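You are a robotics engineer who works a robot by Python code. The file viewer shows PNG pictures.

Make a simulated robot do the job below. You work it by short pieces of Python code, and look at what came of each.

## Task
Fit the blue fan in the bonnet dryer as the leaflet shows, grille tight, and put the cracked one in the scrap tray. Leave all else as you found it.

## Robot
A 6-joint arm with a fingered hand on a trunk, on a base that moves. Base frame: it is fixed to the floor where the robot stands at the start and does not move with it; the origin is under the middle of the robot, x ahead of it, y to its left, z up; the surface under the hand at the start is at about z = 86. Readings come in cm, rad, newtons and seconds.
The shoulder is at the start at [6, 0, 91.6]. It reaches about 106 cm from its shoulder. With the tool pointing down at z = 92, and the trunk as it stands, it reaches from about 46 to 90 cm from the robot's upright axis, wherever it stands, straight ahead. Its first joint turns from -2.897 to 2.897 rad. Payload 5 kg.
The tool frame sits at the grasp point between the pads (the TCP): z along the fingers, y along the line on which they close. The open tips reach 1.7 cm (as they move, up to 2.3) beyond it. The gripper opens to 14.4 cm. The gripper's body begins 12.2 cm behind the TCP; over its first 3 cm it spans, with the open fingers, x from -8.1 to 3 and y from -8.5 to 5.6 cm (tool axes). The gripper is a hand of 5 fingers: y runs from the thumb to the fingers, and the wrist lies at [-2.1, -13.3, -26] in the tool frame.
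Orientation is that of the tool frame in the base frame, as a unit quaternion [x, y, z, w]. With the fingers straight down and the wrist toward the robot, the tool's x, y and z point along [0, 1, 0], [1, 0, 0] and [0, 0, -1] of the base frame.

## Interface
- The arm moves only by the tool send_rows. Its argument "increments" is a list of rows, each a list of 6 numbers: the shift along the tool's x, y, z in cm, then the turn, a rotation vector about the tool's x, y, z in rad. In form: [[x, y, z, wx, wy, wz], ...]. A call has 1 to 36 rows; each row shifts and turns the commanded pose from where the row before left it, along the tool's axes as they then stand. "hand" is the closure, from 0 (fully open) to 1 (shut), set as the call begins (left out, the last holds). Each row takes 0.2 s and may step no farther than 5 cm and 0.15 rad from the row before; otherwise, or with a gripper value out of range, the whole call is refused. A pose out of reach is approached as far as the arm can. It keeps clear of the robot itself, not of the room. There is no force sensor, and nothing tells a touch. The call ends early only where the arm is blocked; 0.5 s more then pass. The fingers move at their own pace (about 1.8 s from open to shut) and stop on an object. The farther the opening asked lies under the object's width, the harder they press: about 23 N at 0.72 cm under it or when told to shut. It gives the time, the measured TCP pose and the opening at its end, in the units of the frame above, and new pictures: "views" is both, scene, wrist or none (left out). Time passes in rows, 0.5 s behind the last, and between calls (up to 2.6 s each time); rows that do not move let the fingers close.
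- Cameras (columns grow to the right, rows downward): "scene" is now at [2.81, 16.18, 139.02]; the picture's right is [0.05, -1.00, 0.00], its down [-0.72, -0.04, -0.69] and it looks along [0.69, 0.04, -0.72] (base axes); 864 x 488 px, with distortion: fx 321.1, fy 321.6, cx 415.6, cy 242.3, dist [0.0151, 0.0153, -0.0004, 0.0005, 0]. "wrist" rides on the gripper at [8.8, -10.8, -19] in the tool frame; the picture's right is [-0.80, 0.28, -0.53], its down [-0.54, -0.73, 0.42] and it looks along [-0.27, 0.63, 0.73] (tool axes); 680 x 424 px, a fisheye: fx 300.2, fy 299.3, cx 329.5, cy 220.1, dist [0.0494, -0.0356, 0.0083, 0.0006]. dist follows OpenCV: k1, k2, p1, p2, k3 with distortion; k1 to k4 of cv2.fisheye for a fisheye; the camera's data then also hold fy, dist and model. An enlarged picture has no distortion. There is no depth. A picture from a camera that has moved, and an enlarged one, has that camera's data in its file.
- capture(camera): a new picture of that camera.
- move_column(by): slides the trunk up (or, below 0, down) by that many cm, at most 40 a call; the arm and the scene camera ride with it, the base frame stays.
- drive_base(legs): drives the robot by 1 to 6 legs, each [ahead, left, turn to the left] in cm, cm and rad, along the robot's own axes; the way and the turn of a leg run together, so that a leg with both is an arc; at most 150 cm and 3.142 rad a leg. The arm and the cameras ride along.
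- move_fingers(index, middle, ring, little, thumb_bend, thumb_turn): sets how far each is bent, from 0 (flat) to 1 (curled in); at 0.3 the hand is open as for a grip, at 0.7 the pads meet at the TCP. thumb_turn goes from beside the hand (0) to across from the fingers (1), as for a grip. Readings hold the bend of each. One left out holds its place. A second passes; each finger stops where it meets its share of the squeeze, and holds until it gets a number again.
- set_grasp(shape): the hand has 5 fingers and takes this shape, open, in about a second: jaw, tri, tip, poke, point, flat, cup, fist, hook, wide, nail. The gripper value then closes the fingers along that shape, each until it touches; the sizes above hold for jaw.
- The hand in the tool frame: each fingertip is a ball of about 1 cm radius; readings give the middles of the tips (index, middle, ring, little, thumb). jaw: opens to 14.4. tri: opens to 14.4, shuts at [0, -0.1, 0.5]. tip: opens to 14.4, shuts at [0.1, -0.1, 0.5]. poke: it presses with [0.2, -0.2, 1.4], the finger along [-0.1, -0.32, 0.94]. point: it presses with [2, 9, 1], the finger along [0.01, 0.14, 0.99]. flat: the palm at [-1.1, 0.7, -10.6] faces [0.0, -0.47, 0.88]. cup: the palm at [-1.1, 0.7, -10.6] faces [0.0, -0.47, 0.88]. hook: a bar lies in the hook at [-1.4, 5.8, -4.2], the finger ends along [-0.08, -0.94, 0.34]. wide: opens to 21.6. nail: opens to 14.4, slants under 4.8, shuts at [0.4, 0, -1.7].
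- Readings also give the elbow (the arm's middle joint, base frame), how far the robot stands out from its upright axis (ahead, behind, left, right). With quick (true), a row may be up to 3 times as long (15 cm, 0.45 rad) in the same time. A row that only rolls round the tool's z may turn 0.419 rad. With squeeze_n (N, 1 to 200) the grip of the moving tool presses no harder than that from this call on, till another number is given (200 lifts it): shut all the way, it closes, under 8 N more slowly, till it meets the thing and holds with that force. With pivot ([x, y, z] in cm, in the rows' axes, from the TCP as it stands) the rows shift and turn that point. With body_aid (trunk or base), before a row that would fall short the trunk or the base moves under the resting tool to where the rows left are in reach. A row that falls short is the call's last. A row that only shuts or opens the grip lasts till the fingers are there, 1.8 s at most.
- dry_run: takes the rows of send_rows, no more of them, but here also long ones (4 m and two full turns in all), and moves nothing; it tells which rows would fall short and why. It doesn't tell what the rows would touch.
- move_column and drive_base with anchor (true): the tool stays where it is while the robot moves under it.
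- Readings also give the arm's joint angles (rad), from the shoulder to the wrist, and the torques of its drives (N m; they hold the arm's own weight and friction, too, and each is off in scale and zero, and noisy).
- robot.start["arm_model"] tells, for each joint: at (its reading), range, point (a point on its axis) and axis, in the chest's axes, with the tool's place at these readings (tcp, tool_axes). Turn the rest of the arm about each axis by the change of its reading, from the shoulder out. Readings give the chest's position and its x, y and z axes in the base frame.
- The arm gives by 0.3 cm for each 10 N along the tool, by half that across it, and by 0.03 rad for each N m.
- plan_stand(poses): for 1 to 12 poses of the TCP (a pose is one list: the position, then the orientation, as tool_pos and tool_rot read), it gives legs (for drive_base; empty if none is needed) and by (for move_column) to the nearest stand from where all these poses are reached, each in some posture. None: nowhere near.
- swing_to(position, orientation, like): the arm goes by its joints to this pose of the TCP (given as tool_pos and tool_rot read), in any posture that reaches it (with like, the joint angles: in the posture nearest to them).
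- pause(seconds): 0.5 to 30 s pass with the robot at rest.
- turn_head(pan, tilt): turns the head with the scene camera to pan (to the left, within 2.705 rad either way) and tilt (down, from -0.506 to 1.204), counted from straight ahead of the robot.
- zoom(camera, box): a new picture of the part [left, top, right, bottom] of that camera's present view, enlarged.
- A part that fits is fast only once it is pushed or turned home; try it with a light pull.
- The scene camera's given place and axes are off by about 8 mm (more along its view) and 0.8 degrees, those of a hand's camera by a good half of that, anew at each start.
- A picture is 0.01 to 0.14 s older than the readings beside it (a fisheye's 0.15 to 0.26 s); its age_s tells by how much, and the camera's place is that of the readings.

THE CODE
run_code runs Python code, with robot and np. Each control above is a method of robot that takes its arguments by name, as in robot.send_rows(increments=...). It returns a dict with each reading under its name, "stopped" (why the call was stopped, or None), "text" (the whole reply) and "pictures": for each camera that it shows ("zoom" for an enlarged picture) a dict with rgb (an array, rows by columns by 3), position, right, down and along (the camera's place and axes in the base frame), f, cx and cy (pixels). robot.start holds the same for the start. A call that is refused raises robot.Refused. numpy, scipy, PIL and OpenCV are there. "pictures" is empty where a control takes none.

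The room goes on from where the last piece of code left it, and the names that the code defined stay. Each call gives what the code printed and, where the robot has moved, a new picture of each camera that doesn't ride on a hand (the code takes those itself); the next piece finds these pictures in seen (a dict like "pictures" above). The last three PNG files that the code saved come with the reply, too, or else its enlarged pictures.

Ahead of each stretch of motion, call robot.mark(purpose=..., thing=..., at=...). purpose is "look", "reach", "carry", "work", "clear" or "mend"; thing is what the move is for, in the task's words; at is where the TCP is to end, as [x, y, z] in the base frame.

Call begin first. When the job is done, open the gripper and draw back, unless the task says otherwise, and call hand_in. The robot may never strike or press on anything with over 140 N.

Request:
begin()

```text
The code runs in /workdir/runs/start0.
clock: 0.0
tool_pos: [47.78, 25.03, 109.22]
tool_rot: [0.707, 0.707, 0.0, 0.0]
width: 14.39
shape: jaw
bend: [0.3, 0.3, 0.3, 0.3, 0.3, 0.97]
fingertips: [[0.84, 8.05, 0.5], [-1.53, 8.21, 0.54], [-3.83, 8.31, 0.04], [-6.15, 8.03, -2.59], [0.02, -8.31, 0.31]]
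joint angles: [-0.677, -0.222, 0.0, 1.684, -0.817, 1.396, 0.342]
joint torques: [-2.4, -14.83, -0.8, -20.99, -1.86, -2.46, 0.19]
elbow: [2.87, -2.7, 127.13]
trunk travel left (down, up): [-32.5, 26.5]
robot x, y, heading: [-0.3, -0.03, 0.0]
stands out: [58.5, 31.9, 35.5, 31.9]
chest position: [-0.02, -0.01, 91.54]
chest axes: [[1.0, 0.0, -0.0003], [0.0, 1.0, -0.0009], [0.0003, 0.0009, 1.0]]
head pan, tilt: [0.054, 0.803]
at 0 s; pictures: scene
```

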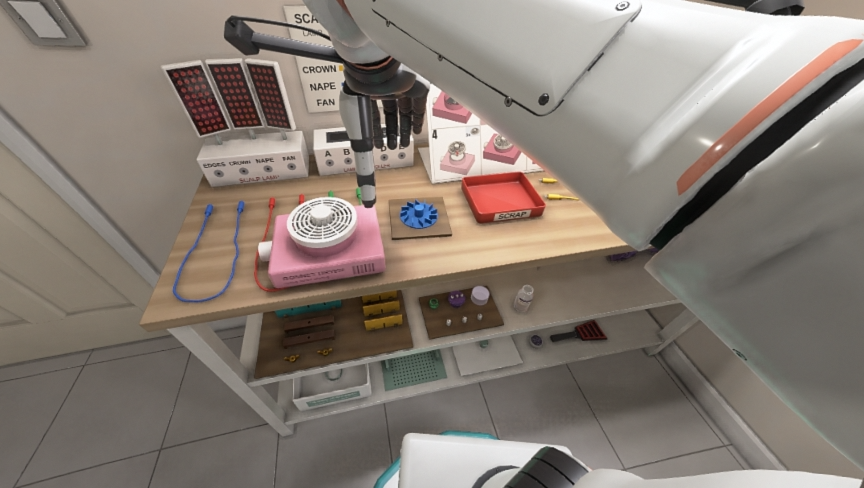

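```python
print(robot.start.keys())
for k,v in robot.start.items():
    if k not in('pictures','text'): print(k,v)
from PIL import Image
r=robot.zoom(camera='scene',box=[410,70,570,200])
Image.fromarray(r['pictures']['zoom']['rgb']).save('a.png')
r=robot.zoom(camera='scene',box=[250,180,400,300])
Image.fromarray(r['pictures']['zoom']['rgb']).save('b.png')
r=robot.capture(camera='wrist')
print(r['text'])
Image.fromarray(r['pictures']['wrist']['rgb']).save('c.png')
```

```text
dict_keys(['stopped', 'text', 'clock', 'tool_pos', 'tool_rot', 'width', 'shape', 'bend', 'fingertips', 'joint angles', 'joint torques', 'elbow', 'trunk travel left (down, up)', 'robot x, y, heading', 'stands out', 'chest position', 'chest axes', 'head pan, tilt', 'pictures', 'arm_model'])
stopped None
clock 0.0
tool_pos [47.78, 25.03, 109.22]
tool_rot [0.707, 0.707, 0.0, 0.0]
width 14.39
shape jaw
bend [0.3, 0.3, 0.3, 0.3, 0.3, 0.97]
fingertips [[0.84, 8.05, 0.5], [-1.53, 8.21, 0.54], [-3.83, 8.31, 0.04], [-6.15, 8.03, -2.59], [0.02, -8.31, 0.31]]
joint angles [-0.677, -0.222, 0.0, 1.684, -0.817, 1.396, 0.342]
joint torques [-2.4, -14.83, -0.8, -20.99, -1.86, -2.46, 0.19]
elbow [2.87, -2.7, 127.13]
trunk travel left (down, up) [-32.5, 26.5]
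robot x, y, heading [-0.3, -0.03, 0.0]
stands out [58.5, 31.9, 35.5, 31.9]
chest position [-0.02, -0.01, 91.54]
chest axes [[1.0, 0.0, -0.0003], [0.0, 1.0, -0.0009], [0.0003, 0.0009, 1.0]]
head pan, tilt [0.054, 0.803]
arm_model {'at': [-0.67736, -0.22218, 0.0, 1.68477, -0.81734, 1.39679, 0.34139], 'range': [[-2.86234, 2.86234], [-1.46608, 2.05949], [0.0, 0.0], [0.03491, 2.56563], [-2.86234, 2.86234], [-2.86234, 2.86234], [-3.00197, 3.00197]], 'point': [[5.98, -0.07, -17.14], [5.97, -0.08, 0.03], [4.15, -1.56, 10.38], [2.86, -2.6, 35.39], [12.7, 5.31, 40.71], [34.31, 22.68, 43.74], [38.53, 22.69, 38.15]], 'axis': [[0.0003, 0.0009, -1.0], [-0.6267, 0.7793, 0.0005], [0.0, 0.0, 0.0], [-0.6267, 0.7793, 0.0005], [0.7747, 0.6229, 0.1087], [0.0695, 0.8165, -0.5731], [0.6019, 0.0008, -0.7986]], 'slides': [False, False, False, False, False, False, False], 'tcp': [47.65, 24.84, 17.72], 'tool_axes': [[-0.0001, 1.0, 0.0009], [1.0, 0.0001, 0.0001], [0.0001, 0.0009, -1.0]]}
taken
at 0 s; pictures: a.png, b.png, c.png
```

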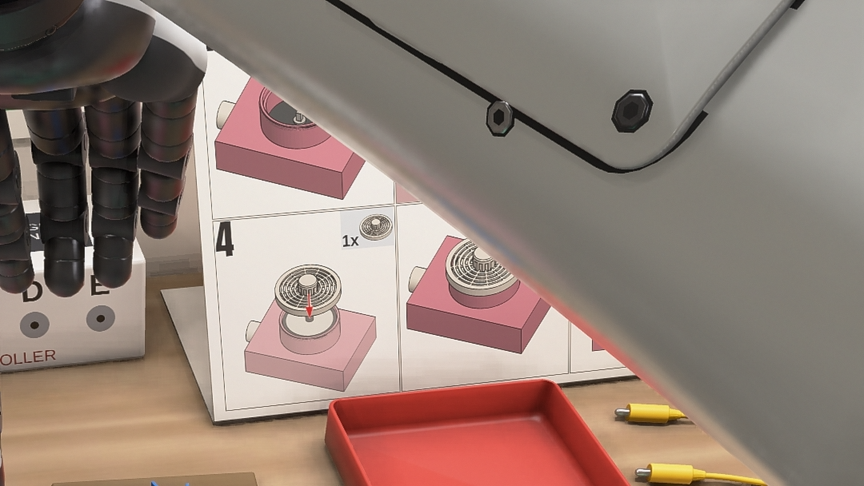

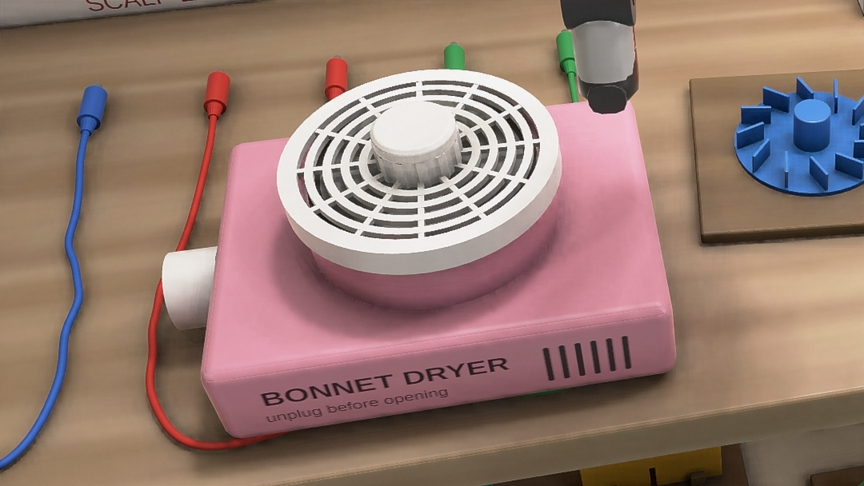

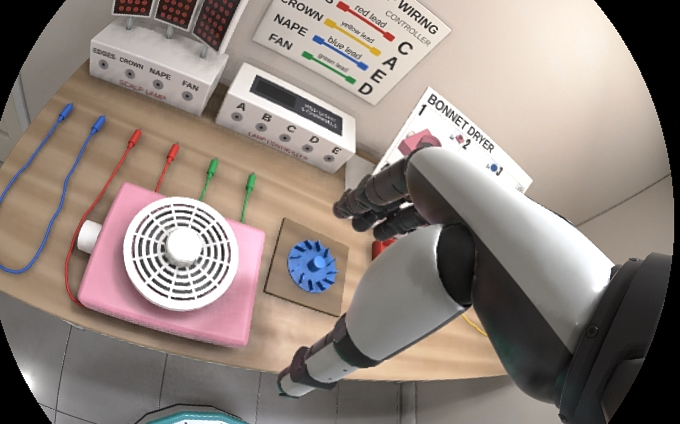

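```python
def Z(cam,box,name):
    r=robot.zoom(camera=cam,box=box)
    Image.fromarray(r['pictures']['zoom']['rgb']).save(name)
    return r['pictures']['zoom']
z1=Z('wrist',[380,80,550,210],'a.png')
z2=Z('wrist',[60,160,290,360],'b.png')
z3=Z('scene',[370,180,470,250],'c.png')
print({k:v for k,v in z3.items() if k!='rgb'})
print({k:v for k,v in robot.start['pictures']['scene'].items() if k!='rgb'})
```

```text
{'position': array([  2.81,  16.18, 139.02]), 'right': array([ 5.440e-02, -9.985e-01,  9.000e-04]), 'down': array([-0.7179, -0.0397, -0.695 ]), 'along': array([ 0.694 ,  0.0372, -0.719 ]), 'f': 2235.9, 'cx': 401.3, 'cy': 432.8, 'age_s': 0.019}
{'position': array([  2.81,  16.18, 139.02]), 'right': array([ 5.440e-02, -9.985e-01,  9.000e-04]), 'down': array([-0.7179, -0.0397, -0.695 ]), 'along': array([ 0.694 ,  0.0372, -0.719 ]), 'f': 321.1, 'cx': 415.6, 'cy': 242.3, 'fy': 321.6, 'dist': array([ 0.0151,  0.0153, -0.0004,  0.0005,  0.    ]), 'model': 'radial', 'age_s': 0.019}
at 0 s; pictures: a.png, b.png, c.png
```

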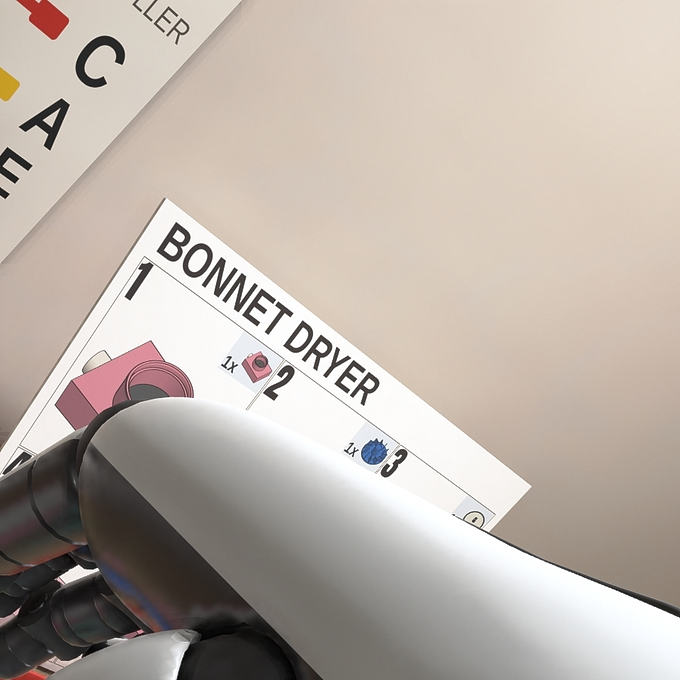

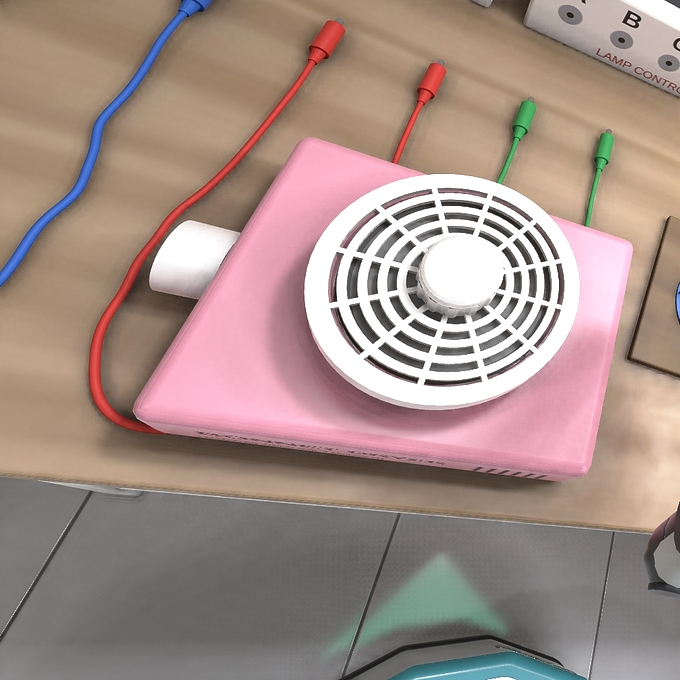

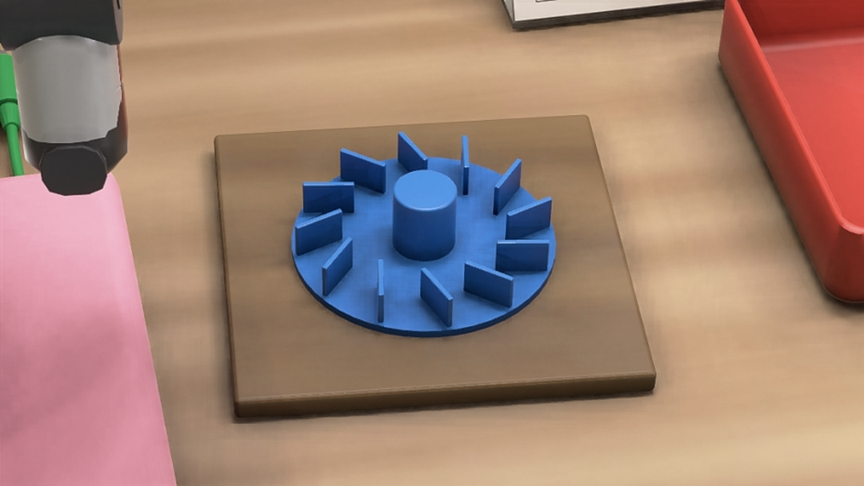

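```python
import cv2
from scipy.spatial.transform import Rotation as Rot
np.set_printoptions(precision=2,suppress=True,linewidth=160)
def ray(p,u,v):
    f=p['f'];fy=p.get('fy',f)
    K=np.array([[f,0,p['cx']],[0,fy,p['cy']],[0,0,1.]])
    pt=np.array([[[u,v]]],float)
    if 'dist' in p:
        if p.get('model')=='radial': x,y=cv2.undistortPoints(pt,K,np.array(p['dist'],float))[0,0]
        else: x,y=cv2.fisheye.undistortPoints(pt,K,np.array(p['dist'],float))[0,0]
    else: x,y=(u-p['cx'])/f,(v-p['cy'])/fy
    d=np.array(p['right'])*x+np.array(p['down'])*y+np.array(p['along'])
    return np.array(p['position'],float),d/np.linalg.norm(d)
def onz(p,u,v,z):
    o,d=ray(p,u,v); return o+d*(z-o[2])/d[2]
def proj(p,P):
    d=np.array(P,float)-p['position']; c=np.array([d@p['right'],d@p['down'],d@p['along']])
    f=p['f'];fy=p.get('fy',f)
    K=np.array([[f,0,p['cx']],[0,fy,p['cy']],[0,0,1.]])
    if 'dist' in p:
        if p.get('model')=='radial': return cv2.projectPoints(c[None],np.zeros(3),np.zeros(3),K,np.array(p['dist'],float))[0][0,0]
        return cv2.fisheye.projectPoints(c[None,None],np.zeros(3),np.zeros(3),K,np.array(p['dist'],float))[0][0,0]
    return np.array([f*c[0]/c[2]+p['cx'],fy*c[1]/c[2]+p['cy']])
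def tri(*obs):
    A=np.zeros((3,3));b=np.zeros(3);rs=[]
    for p,u,v in obs:
        o,d=ray(p,u,v);M=np.eye(3)-np.outer(d,d);A+=M;b+=M@o;rs.append((o,M))
    P=np.linalg.solve(A,b)
    return P,[round(float(np.linalg.norm(M@(P-o))),2) for o,M in rs]
S0=robot.start['pictures']['scene']
W0=robot.capture(camera='wrist')['pictures']['wrist']
zs=Z('scene',[250,180,400,300],'b.png')
print({k:v for k,v in W0.items() if k!='rgb'})
print({k:v for k,v in z2.items() if k!='rgb'})
print('knob top',tri((zs,414,126),(z2,464,267)))
print('box corner FL',tri((zs,205,376),(z2,136,414)))
print('box corner FR',tri((zs,668,310),(z2,588,471)))
print('box corner BL',tri((zs,234,145),(z2,305,140)))
print('box corner BR',tri((zs,632,100),(z2,631,241)))
print('red plug',tri((zs,218,74),(z2,334,24)))
print('fan hub top',tri((z3,425,186),(W0,319,263)))
print('board corner',tri((z3,216,136),(W0,284,218)))
print('board corner',tri((z3,235,403),(W0,264,291)))
for n,(u,v) in dict(trayFL=(478,221),trayFR=(544,215),leafL=(432,183),leafR=(540,172),tabFL=(140,323),tabFR=(640,247),tabBL=(197,192)).items():
    print(n,onz(S0,u,v,86))
```

```text
{'position': array([ 36.98,  33.83, 128.32]), 'right': array([ 0.28, -0.8 ,  0.53]), 'down': array([-0.73, -0.54, -0.42]), 'along': array([ 0.63, -0.27, -0.73]), 'f': 300.2, 'cx': 329.5, 'cy': 220.1, 'fy': 299.3, 'dist': array([ 0.05, -0.04,  0.01,  0.  ]), 'model': 'fisheye', 'age_s': 0.233}
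{'position': array([ 36.98,  33.83, 128.32]), 'right': array([ 0.28, -0.8 ,  0.53]), 'down': array([-0.73, -0.54, -0.42]), 'along': array([ 0.63, -0.27, -0.73]), 'f': 558.3, 'cx': 753.9, 'cy': 220.4, 'age_s': 0.233}
knob top (array([48.64, 36.66, 99.09]), [0.07, 0.07])
box corner FL (array([38.28, 44.46, 92.81]), [0.41, 0.41])
box corner FR (array([44.19, 24.61, 91.87]), [0.1, 0.1])
box corner BL (array([52.62, 48.13, 93.87]), [0.27, 0.27])
box corner BR (array([59.85, 28.86, 91.67]), [0.18, 0.18])
red plug (array([62.69, 54.  , 90.36]), [0.13, 0.13])
fan hub top (array([61.08, 18.69, 90.4 ]), [0.26, 0.26])
board corner (array([66.38, 26.5 , 88.04]), [0.23, 0.23])
board corner (array([53.39, 24.32, 87.65]), [0.05, 0.05])
trayFL [62.07  4.04 86.  ]
trayFR [ 65.19 -12.53  86.  ]
leafL [77.2 15.6 86. ]
leafR [ 84.22 -15.53  86.  ]
tabFL [30.86 67.85 86.  ]
tabFR [ 55.29 -31.35  86.  ]
tabBL [69.36 78.24 86.  ]
at 0 s; pictures: b.png
```

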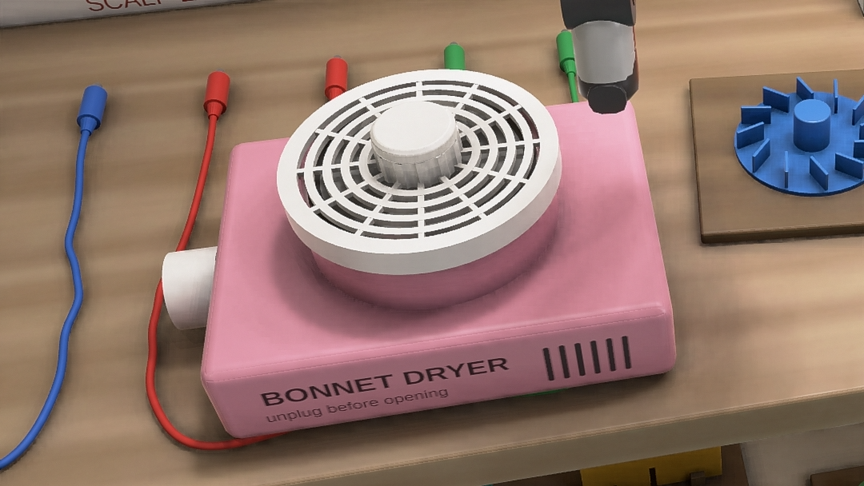

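```python
from scipy.optimize import least_squares
AM=robot.start['arm_model']
q0=np.array(AM['at']);PT=np.array(AM['point']);AX=np.array(AM['axis']);RG=np.array(AM['range'])
T0=np.eye(4);T0[:3,:3]=np.array(AM['tool_axes']).T;T0[:3,3]=AM['tcp']
def fk(q,chest=(0,0,91.54),pts=False):
    T=np.eye(4);T[:3,3]=chest;P=[]
    for i in range(7):
        P.append(T[:3,:3]@PT[i]+T[:3,3])
        if i==2: continue
        R=Rot.from_rotvec(AX[i]/np.linalg.norm(AX[i])*(q[i]-q0[i])).as_matrix()
        M=np.eye(4);M[:3,:3]=R;M[:3,3]=PT[i]-R@PT[i];T=T@M
    T=T@T0
    return (T,np.array(P)) if pts else T
R0=np.array([[0,1,0],[1,0,0],[0,0,-1.]]).T
def Ryaw(deg): return Rot.from_euler('z',deg,degrees=True).as_matrix()@R0
idx=[0,1,3,4,5,6]
def ik(p,R,qi=None,chest=(0,0,91.54)):
    qi=np.array(q0 if qi is None else qi,float)
    def res(x):
        q=np.zeros(7);q[idx]=x;T=fk(q,chest)
        return np.r_[T[:3,3]-p,20*Rot.from_matrix(T[:3,:3]@R.T).as_rotvec()]
    s=least_squares(res,np.clip(qi[idx],RG[idx,0]+1e-4,RG[idx,1]-1e-4),bounds=(RG[idx,0],RG[idx,1]))
    q=np.zeros(7);q[idx]=s.x
    return q,np.linalg.norm(s.fun)
for sgn in(-1,1):
    q=q0
    for a in range(0,200,20):
        q,e=ik(np.array([48.6,36.7,98.5]),Ryaw(sgn*a),q)
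        T,P=fk(q,pts=True)
        print(sgn*a,q,round(e,2),'elbow',P[3],'wrist',P[5])
```

```text
0 [-0.87  0.01  0.    1.71 -0.9   1.22  0.73] 0.0 elbow [  8.71   3.15 126.9 ] wrist [ 35.26  34.56 124.52]
-20 [-0.93  0.12  0.    1.59 -1.09  1.53  0.97] 0.0 elbow [ 10.71   6.26 126.26] wrist [ 35.34  39.25 124.53]
-40 [-0.95  0.25  0.    1.43 -1.24  1.86  1.11] 0.0 elbow [ 13.16  10.04 124.92] wrist [ 37.01  43.63 124.53]
-60 [-0.95  0.39  0.    1.23 -1.39  2.22  1.16] 0.0 elbow [ 15.99  13.8  122.77] wrist [ 40.08  47.18 124.53]
-80 [-0.91  0.54  0.    1.01 -1.64  2.68  1.06] 0.0 elbow [ 19.18  17.04 119.83] wrist [ 44.18  49.46 124.53]
-100 [-0.87  0.57  0.    0.97 -1.67  2.86  1.2 ] 1.94 elbow [ 20.32  16.91 119.35] wrist [ 46.69  48.14 124.58]
-120 [-0.81  0.56  0.    0.98 -1.49  2.86  1.54] 3.76 elbow [ 21.09  15.87 119.56] wrist [ 49.19  45.54 124.85]
-140 [-0.74  0.56  0.    0.96 -1.28  2.86  1.89] 4.46 elbow [ 22.32  14.96 119.37] wrist [ 52.35  42.59 125.08]
-160 [-0.67  0.59  0.    0.92 -1.06  2.86  2.25] 3.93 elbow [ 23.97  14.2  118.74] wrist [ 55.86  39.53 125.06]
-180 [-0.6   0.64  0.    0.86 -0.88  2.86  2.59] 2.25 elbow [ 25.88  13.64 117.68] wrist [ 59.29  36.69 124.78]
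0 [-0.87  0.01  0.    1.71 -0.9   1.22  0.73] 0.0 elbow [  8.71   3.15 126.9 ] wrist [ 35.26  34.56 124.52]
20 [-0.78 -0.05  0.    1.78 -0.6   0.98  0.32] 0.0 elbow [  7.43   1.34 127.1 ] wrist [ 36.8   30.13 124.52]
40 [-0.67 -0.06  0.    1.79 -0.21  0.89 -0.28] 0.0 elbow [  7.44   1.06 127.11] wrist [ 39.75  26.49 124.52]
60 [-0.57 -0.    0.    1.73  0.1   1.01 -0.91] 0.0 elbow [  9.12   1.92 126.96] wrist [ 43.77  24.09 124.52]
80 [-0.5   0.09  0.    1.62  0.22  1.25 -1.43] 0.0 elbow [ 12.3    3.38 126.42] wrist [ 48.38  23.2  124.52]
100 [-0.47  0.22  0.    1.46  0.18  1.55 -1.85] 0.0 elbow [ 16.32   5.19 125.21] wrist [ 53.01  23.94 124.53]
120 [-0.48  0.37  0.    1.27  0.04  1.88 -2.25] 0.0 elbow [ 20.49   7.37 123.2 ] wrist [ 57.11  26.22 124.53]
140 [-0.5   0.52  0.    1.05 -0.2   2.25 -2.68] 0.0 elbow [ 24.27   9.98 120.39] wrist [ 60.18  29.76 124.53]
160 [-0.56  0.57  0.    0.97 -0.41  2.44 -3.  ] 2.11 elbow [ 24.9   11.67 119.32] wrist [ 59.58  33.24 124.79]
180 [-0.65  0.47  0.    1.1  -0.43  2.26 -3.  ] 7.45 elbow [ 21.58  11.69 121.3 ] wrist [ 54.31  36.39 125.39]
at 0 s; pictures: none, as the robot has not moved
```

```python
Rs=Rot.from_quat(robot.start['tool_rot']).as_matrix();ps=np.array(robot.start['tool_pos'])
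print(repr(W0['right'].tolist()),W0['down'].tolist(),W0['along'].tolist())
Cw=dict(pos=Rs.T@(W0['position']-ps),right=Rs.T@W0['right'],down=Rs.T@W0['down'],along=Rs.T@W0['along'])
def wcam(p,R):
    c={k:v for k,v in W0.items() if k!='rgb'}
    c['position']=np.array(p)+R@Cw['pos']
    for k in('right','down','along'): c[k]=R@Cw[k]
    return c
zl=Z('scene',[410,70,570,200],'/tmp/x.png')
print('leaflet row line left',tri((zl,212,220),(z1,20,447)))
o,d=ray(z1,165,199);print(o,d,[o+d*t for t in (48,52,56)])
o,d=ray(z1,531,487);print(o,d,[o+d*t for t in (62,66,70)])
L=[[77.2,15.6,86],[84.2,-15.5,86],[83,16,112],[90,-15,112]]
for yaw in(-30,-45,-60,-75):
  for z in (104,109):
    c=wcam([48.6,36.7,z],Ryaw(yaw))
    print(yaw,z,[proj(c,P).round().tolist() for P in L],proj(c,[48.6,36.7,99]).round())
```

```text
[0.2832, -0.7961, 0.5347] [-0.7267, -0.542, -0.422] [0.6259, -0.2691, -0.7321]
leaflet row line left (array([82.25, 16.5 , 98.85]), [0.34, 0.34])
[ 36.98  33.83 128.32] [ 0.93 -0.25 -0.28] [array([ 81.44,  21.84, 114.76]), array([ 85.14,  20.84, 113.63]), array([ 88.84,  19.84, 112.5 ])]
[ 36.98  33.83 128.32] [ 0.75 -0.64 -0.19] [array([ 83.36,  -5.6 , 116.54]), array([ 86.35,  -8.14, 115.78]), array([ 89.34, -10.68, 115.03])]
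-30 104 [[346.0, 166.0], [432.0, 170.0], [428.0, 53.0], [497.0, 96.0]] [299. 298.]
-30 109 [[333.0, 178.0], [419.0, 179.0], [408.0, 73.0], [482.0, 108.0]] [277. 308.]
-45 104 [[309.0, 139.0], [392.0, 124.0], [378.0, 13.0], [449.0, 43.0]] [299. 298.]
-45 109 [[297.0, 153.0], [381.0, 135.0], [359.0, 35.0], [435.0, 56.0]] [277. 308.]
-60 104 [[265.0, 119.0], [346.0, 85.0], [320.0, -21.0], [394.0, -4.0]] [299. 298.]
-60 109 [[255.0, 135.0], [335.0, 97.0], [302.0, 5.0], [381.0, 11.0]] [277. 308.]
-75 104 [[217.0, 107.0], [292.0, 53.0], [253.0, -48.0], [330.0, -46.0]] [299. 298.]
-75 109 [[210.0, 126.0], [283.0, 67.0], [237.0, -17.0], [318.0, -28.0]] [277. 308.]
at 0 s; pictures: x.png
```

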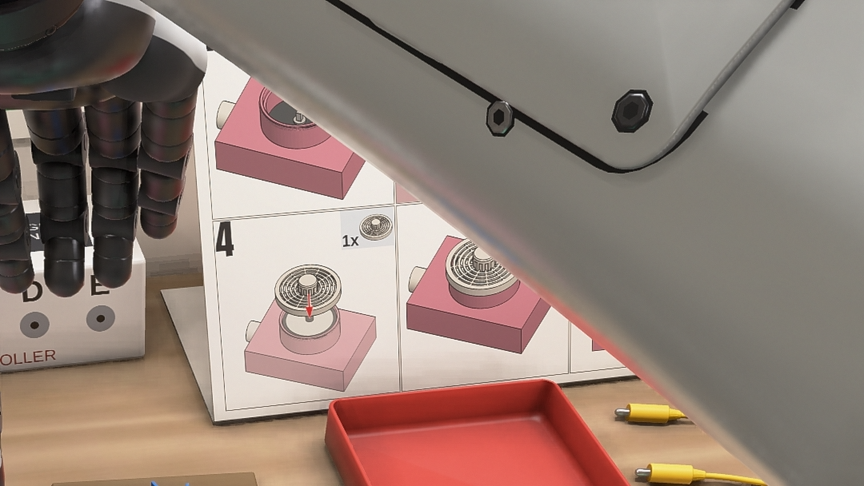

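```python
from scipy.spatial.transform import Slerp
ST={'p':ps.copy(),'R':R0.copy(),'last':robot.start}
def pose(r): return np.array(r['tool_pos'],float),Rot.from_quat(r['tool_rot']).as_matrix()
def yaw_of(R):
    M=R@R0.T; return np.degrees(np.arctan2(M[1,0],M[0,0]))
def rows_for(poses,p=None,R=None):
    p=ST['p'].copy() if p is None else p;R=ST['R'].copy() if R is None else R
    rows=[]
    for P,Q in poses:
        rows.append([*(R.T@(np.array(P)-p)).tolist(),*Rot.from_matrix(R.T@Q).as_rotvec().tolist()]);p=np.array(P,float);R=Q
    return rows
def line(p1,R1,step=3.5,ang=0.12,p=None,R=None):
    p=ST['p'] if p is None else np.array(p,float);R=ST['R'] if R is None else R
    p1=np.array(p1,float);w=Rot.from_matrix(R.T@R1).as_rotvec()
    n=max(1,int(np.ceil(max(np.linalg.norm(p1-p)/step,np.linalg.norm(w)/ang)-1e-9)))
    return [(p+(p1-p)*k/n,R@Rot.from_rotvec(w*k/n).as_matrix()) for k in range(1,n+1)]
def show(r):
    p,R=pose(r)
    print('t',r['clock'],'stop',r['stopped'],'pos',p,'yaw',round(yaw_of(R),1),'z-axis',R[:,2].round(3).tolist(),'w',r['width'],'cmd-meas',ST['p']-p)
    print(' tips',r['fingertips'],'bend',r['bend']);print(' q',r['joint angles'],'tau',r['joint torques'],'chest',r['chest position'])
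def send(poses,**kw):
    rows=rows_for(poses)
    r=robot.send_rows(increments=rows,**kw)
    ST['p'],ST['R']=np.array(poses[-1][0],float),poses[-1][1];ST['last']=r
    if r['stopped']: print('STOPPED',r['text'])
    show(r);return r
def hold(n=1): return [(ST['p'].copy(),ST['R'].copy())]*n
def save(p,name): Image.fromarray(p['rgb']).save(name)
tgt=line([48.6,36.7,108],Ryaw(-60))
print(robot.dry_run(increments=rows_for(tgt))['text'])
robot.mark(purpose='reach',thing='grille',at=[48.6,36.7,108])
r=send(tgt,views='both')
W1=r['pictures']['wrist'];S1=r['pictures']['scene']
save(W1,'a.png')
zl1=Z('wrist',[240,0,410,150],'b.png')
```

```text
every row is in reach
fingertips at the last pose, as now bent (base frame): [[53.3, 30.0, 107.5], [51.2, 28.7, 107.4], [49.3, 27.5, 108.0], [47.2, 26.6, 110.6], [44.4, 43.8, 107.7]]
t 3.0 stop None pos [ 48.53  36.53 108.21] yaw -59.9 z-axis [-0.001, -0.002, -1.0] w 14.39 cmd-meas [ 0.07  0.17 -0.21]
 tips [[0.84, 8.05, 0.5], [-1.53, 8.21, 0.54], [-3.83, 8.31, 0.04], [-6.07, 8.05, -2.76], [0.02, -8.31, 0.31]] bend [0.3, 0.3, 0.3, 0.3, 0.3, 0.97]
 q [-0.944, 0.438, 0.0, 0.927, -1.735, 2.63, 0.693] tau [-2.75, -28.43, -0.87, -16.5, -2.68, -2.13, 0.23] chest [0.06, 0.22, 91.6]
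at 3 s; pictures: scene, a.png, b.png
```

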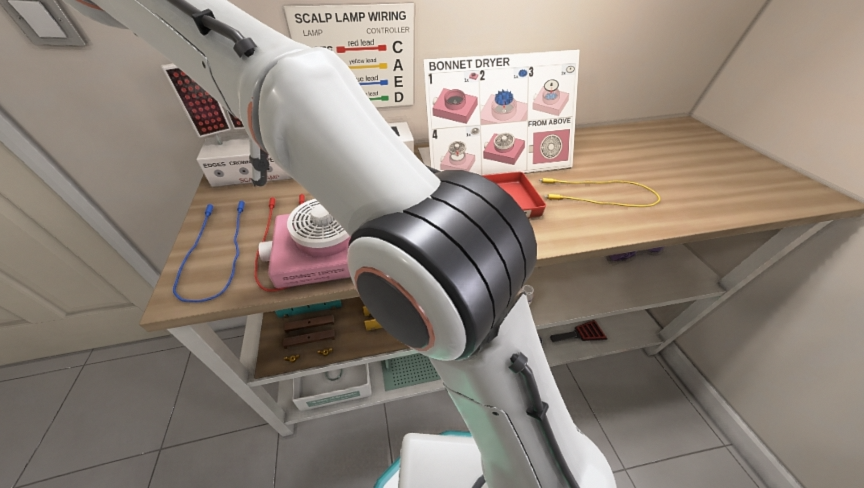

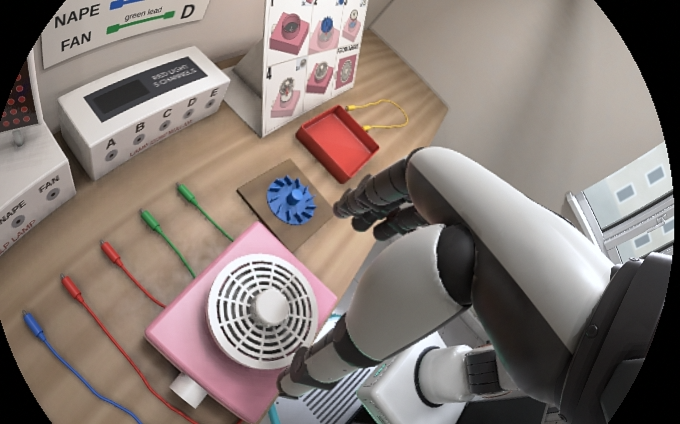

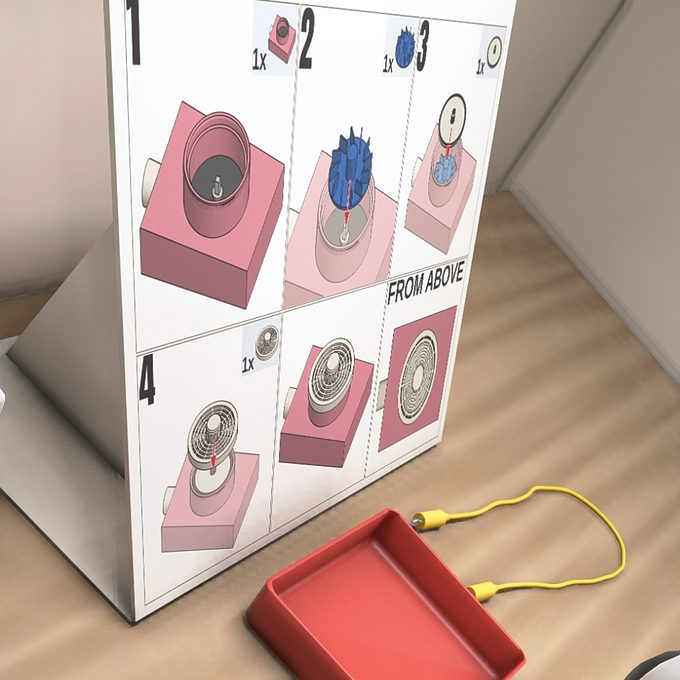

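```python
za=Z('scene',[420,45,585,180],'a.png')
zb=Z('scene',[475,62,585,124],'b.png')
zc=Z('scene',[475,114,585,176],'c.png')
```

```text
at 3 s; pictures: a.png, b.png, c.png
```

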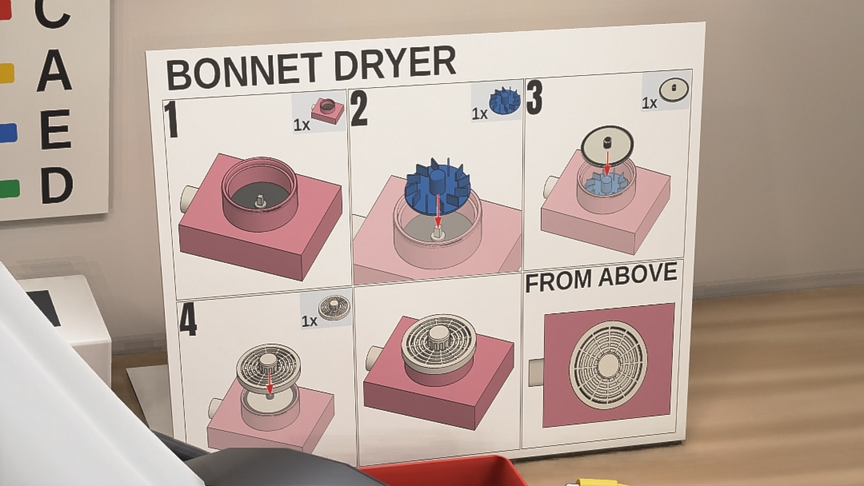

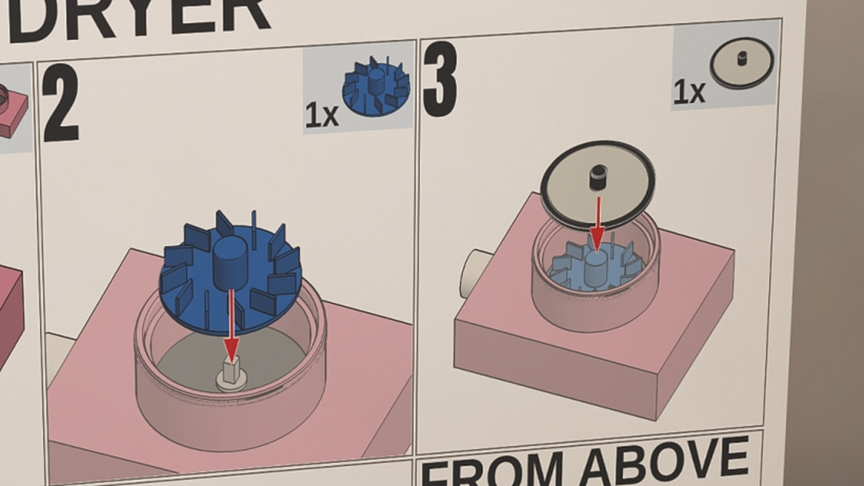

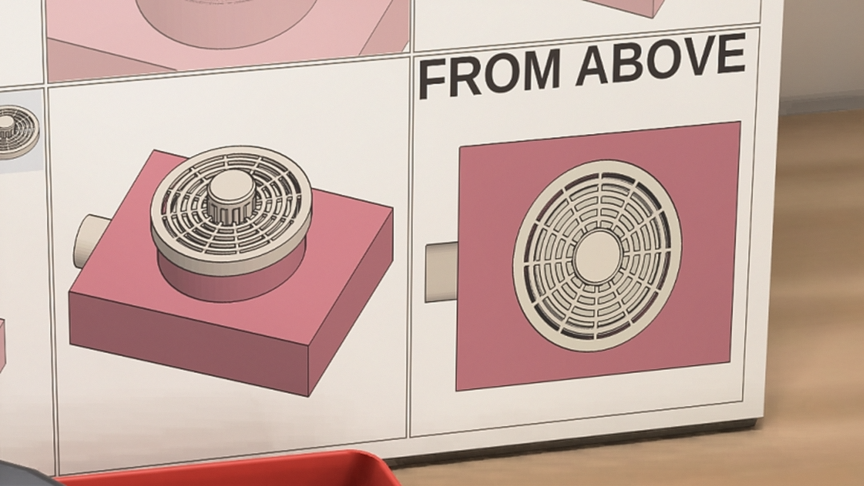

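```python
za=Z('scene',[432,80,482,122],'a.png')
zb=Z('scene',[484,85,526,123],'b.png')
zc=Z('scene',[435,135,480,170],'c.png')
```

```text
at 3 s; pictures: a.png, b.png, c.png
```

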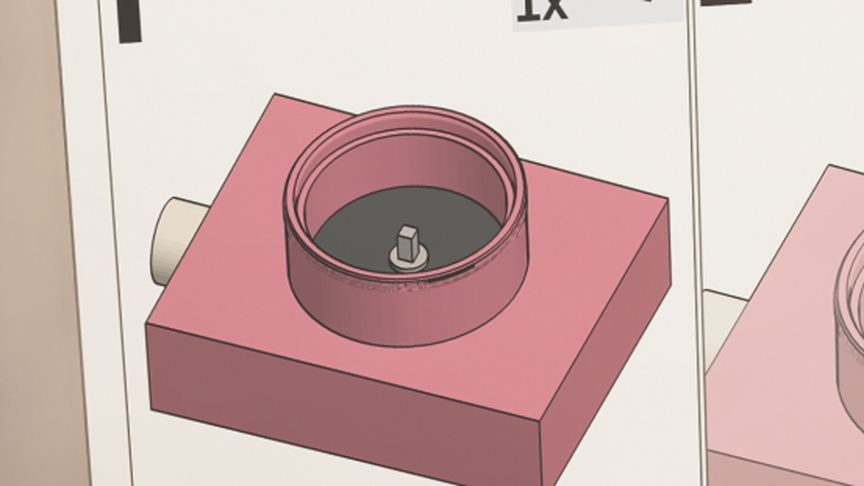

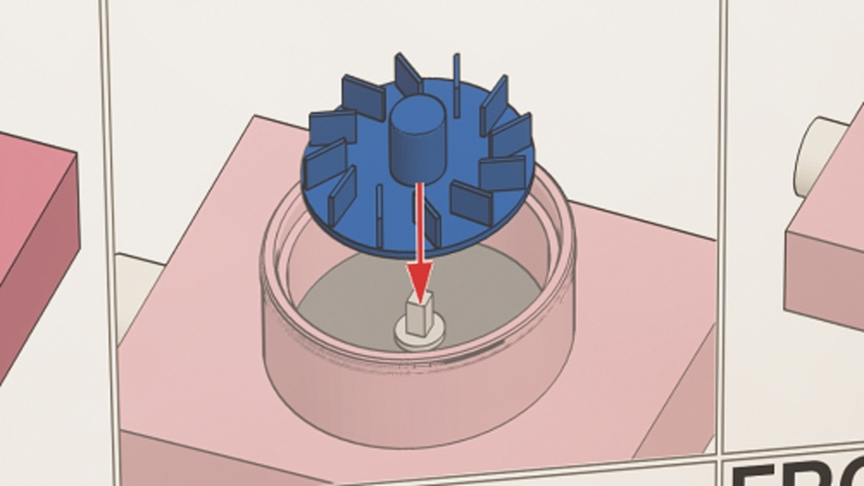

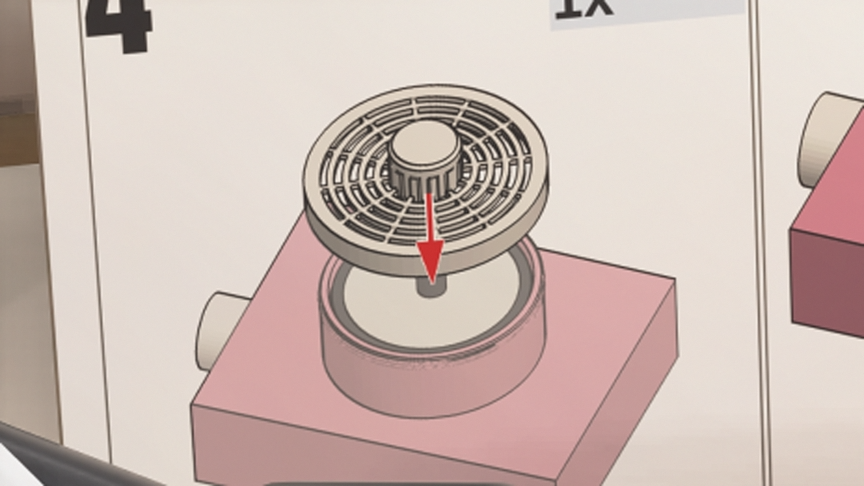

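```python
def camd(p): return {k:v for k,v in p.items() if k!='rgb'}
P1=pose(ST['last'])
w1a=Z('wrist',[130,205,350,424],'a.png')
w1b=Z('wrist',[225,95,395,265],'b.png')
s1a=Z('scene',[250,180,400,300],'c.png')
print(camd(w1a),camd(w1b),camd(s1a))
```

```text
{'position': array([ 50.66,  50.44, 127.12]), 'right': array([-0.55, -0.64,  0.54]), 'down': array([-0.83,  0.35, -0.42]), 'along': array([ 0.08, -0.68, -0.73]), 'f': 666.1, 'cx': 626.2, 'cy': 38.8, 'age_s': 0.254} {'position': array([ 50.66,  50.44, 127.12]), 'right': array([-0.55, -0.64,  0.54]), 'down': array([-0.83,  0.35, -0.42]), 'along': array([ 0.08, -0.68, -0.73]), 'f': 1106.1, 'cx': 421.9, 'cy': 506.9, 'age_s': 0.254} {'position': array([  2.85,  16.27, 139.01]), 'right': array([ 0.05, -1.  ,  0.  ]), 'down': array([-0.72, -0.04, -0.69]), 'along': array([ 0.69,  0.04, -0.72]), 'f': 1304.2, 'cx': 798.4, 'cy': 252.4, 'age_s': 0.04}
at 3 s; pictures: a.png, b.png, c.png
```

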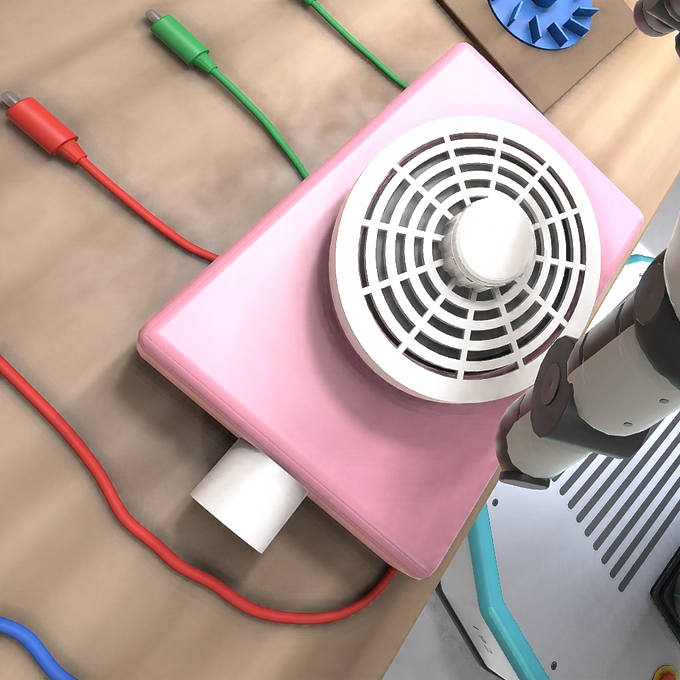

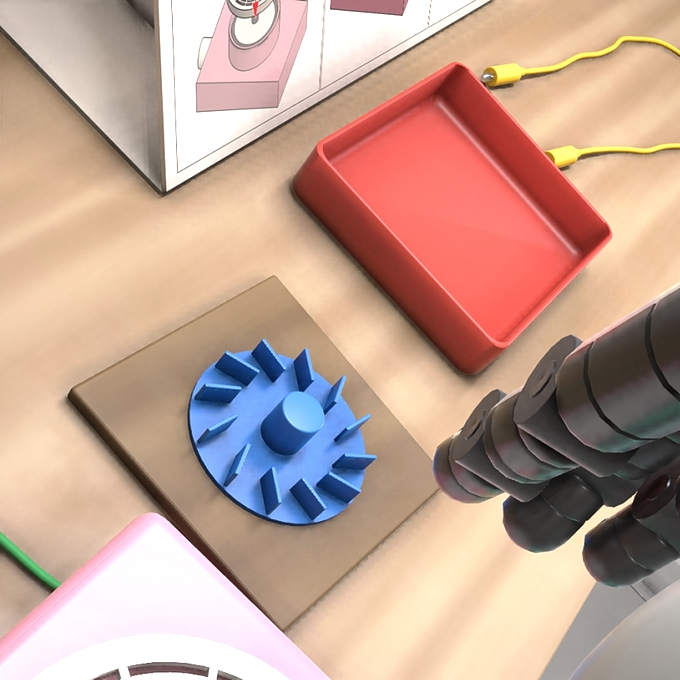

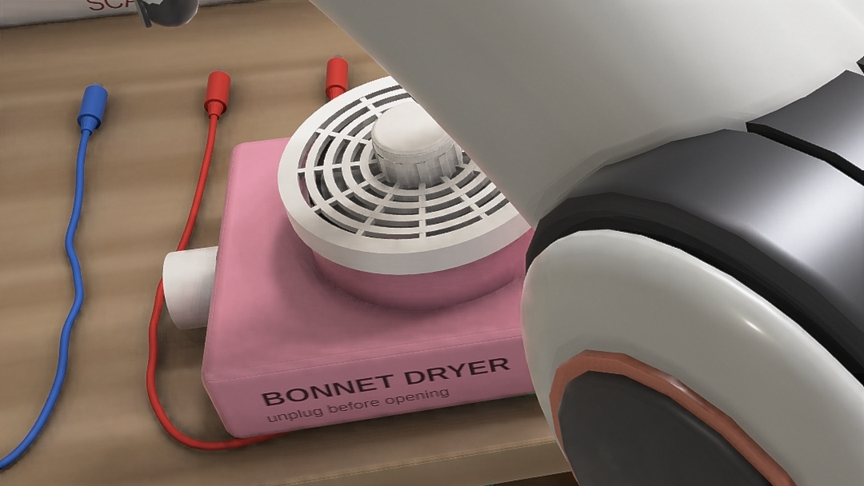

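```python
CAL={'s':np.zeros(6),'w':np.zeros(6)}
def corr(p,kind,c=None):
    c=CAL[kind] if c is None else c
    M=np.array([p['right'],p['down'],p['along']],float).T
    U,_,Vt=np.linalg.svd(M);M=U@Vt
    o=camd(p);o['position']=np.array(p['position'])+M@c[:3]
    M=M@Rot.from_rotvec(c[3:]).as_matrix()
    o['right'],o['down'],o['along']=M.T
    return o
sp={'z2':[(436,189),(494,196),(540,223),(565,263),(559,310),(535,351),(485,380),(421,385),(360,356),(330,305),(339,250),(379,208)],
'w1a':[(447,135),(501,135),(547,163),(578,210),(586,267),(564,323),(520,366),(461,379),(400,351),(363,292),(362,222),(394,165)],
'zs':[(471,88),(517,108),(540,145),(530,184),(488,217),(421,238),(356,234),(312,207),(298,169),(317,128)]}
from PIL import ImageDraw
def crop(p,box,k=3,pts=(),name='a.png',col=(255,0,0)):
    im=Image.fromarray(p['rgb']).crop(box).resize(((box[2]-box[0])*k,(box[3]-box[1])*k),Image.BICUBIC)
    d=ImageDraw.Draw(im)
    for u,v in pts:
        x,y=(u-box[0]+.5)*k,(v-box[1]+.5)*k;d.ellipse([x-2,y-2,x+2,y+2],fill=col)
    im.save(name)
crop(z2,(295,165,595,420),3,sp['z2'],'a.png');crop(w1a,(320,110,620,410),3,sp['w1a'],'b.png');crop(zs,(270,60,570,290),3,sp['zs'],'c.png')
for n in sp:
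    P=np.array([onz(globals()[n],u,v,96.5) for u,v in sp[n]]);c=P.mean(0)
    print(n,c,np.degrees(np.arctan2(*(P-c).T[1::-1])).round(),np.linalg.norm(P-c,axis=1))
```

```text
z2 [48.92 36.57 96.5 ] [  46.   14.  -16.  -46.  -76. -105. -135. -164.  165.  135.  106.   76.] [5.62 5.62 5.71 5.77 5.41 5.48 5.49 5.57 5.59 5.62 5.59 5.59]
w1a [48.88 36.95 96.5 ] [ -15.  -44.  -74. -104. -134. -165.  165.  137.  106.   76.   46.   16.] [5.59 5.66 5.58 5.6  5.63 5.45 5.54 5.61 5.57 5.57 5.57 5.58]
zs [48.4  36.64 96.5 ] [  -7.  -35.  -68.  -98. -130. -168.  155.  121.   93.   66.] [6.35 5.94 5.56 5.26 4.8  4.68 4.96 5.48 6.19 6.79]
at 3 s; pictures: a.png, b.png, c.png
```

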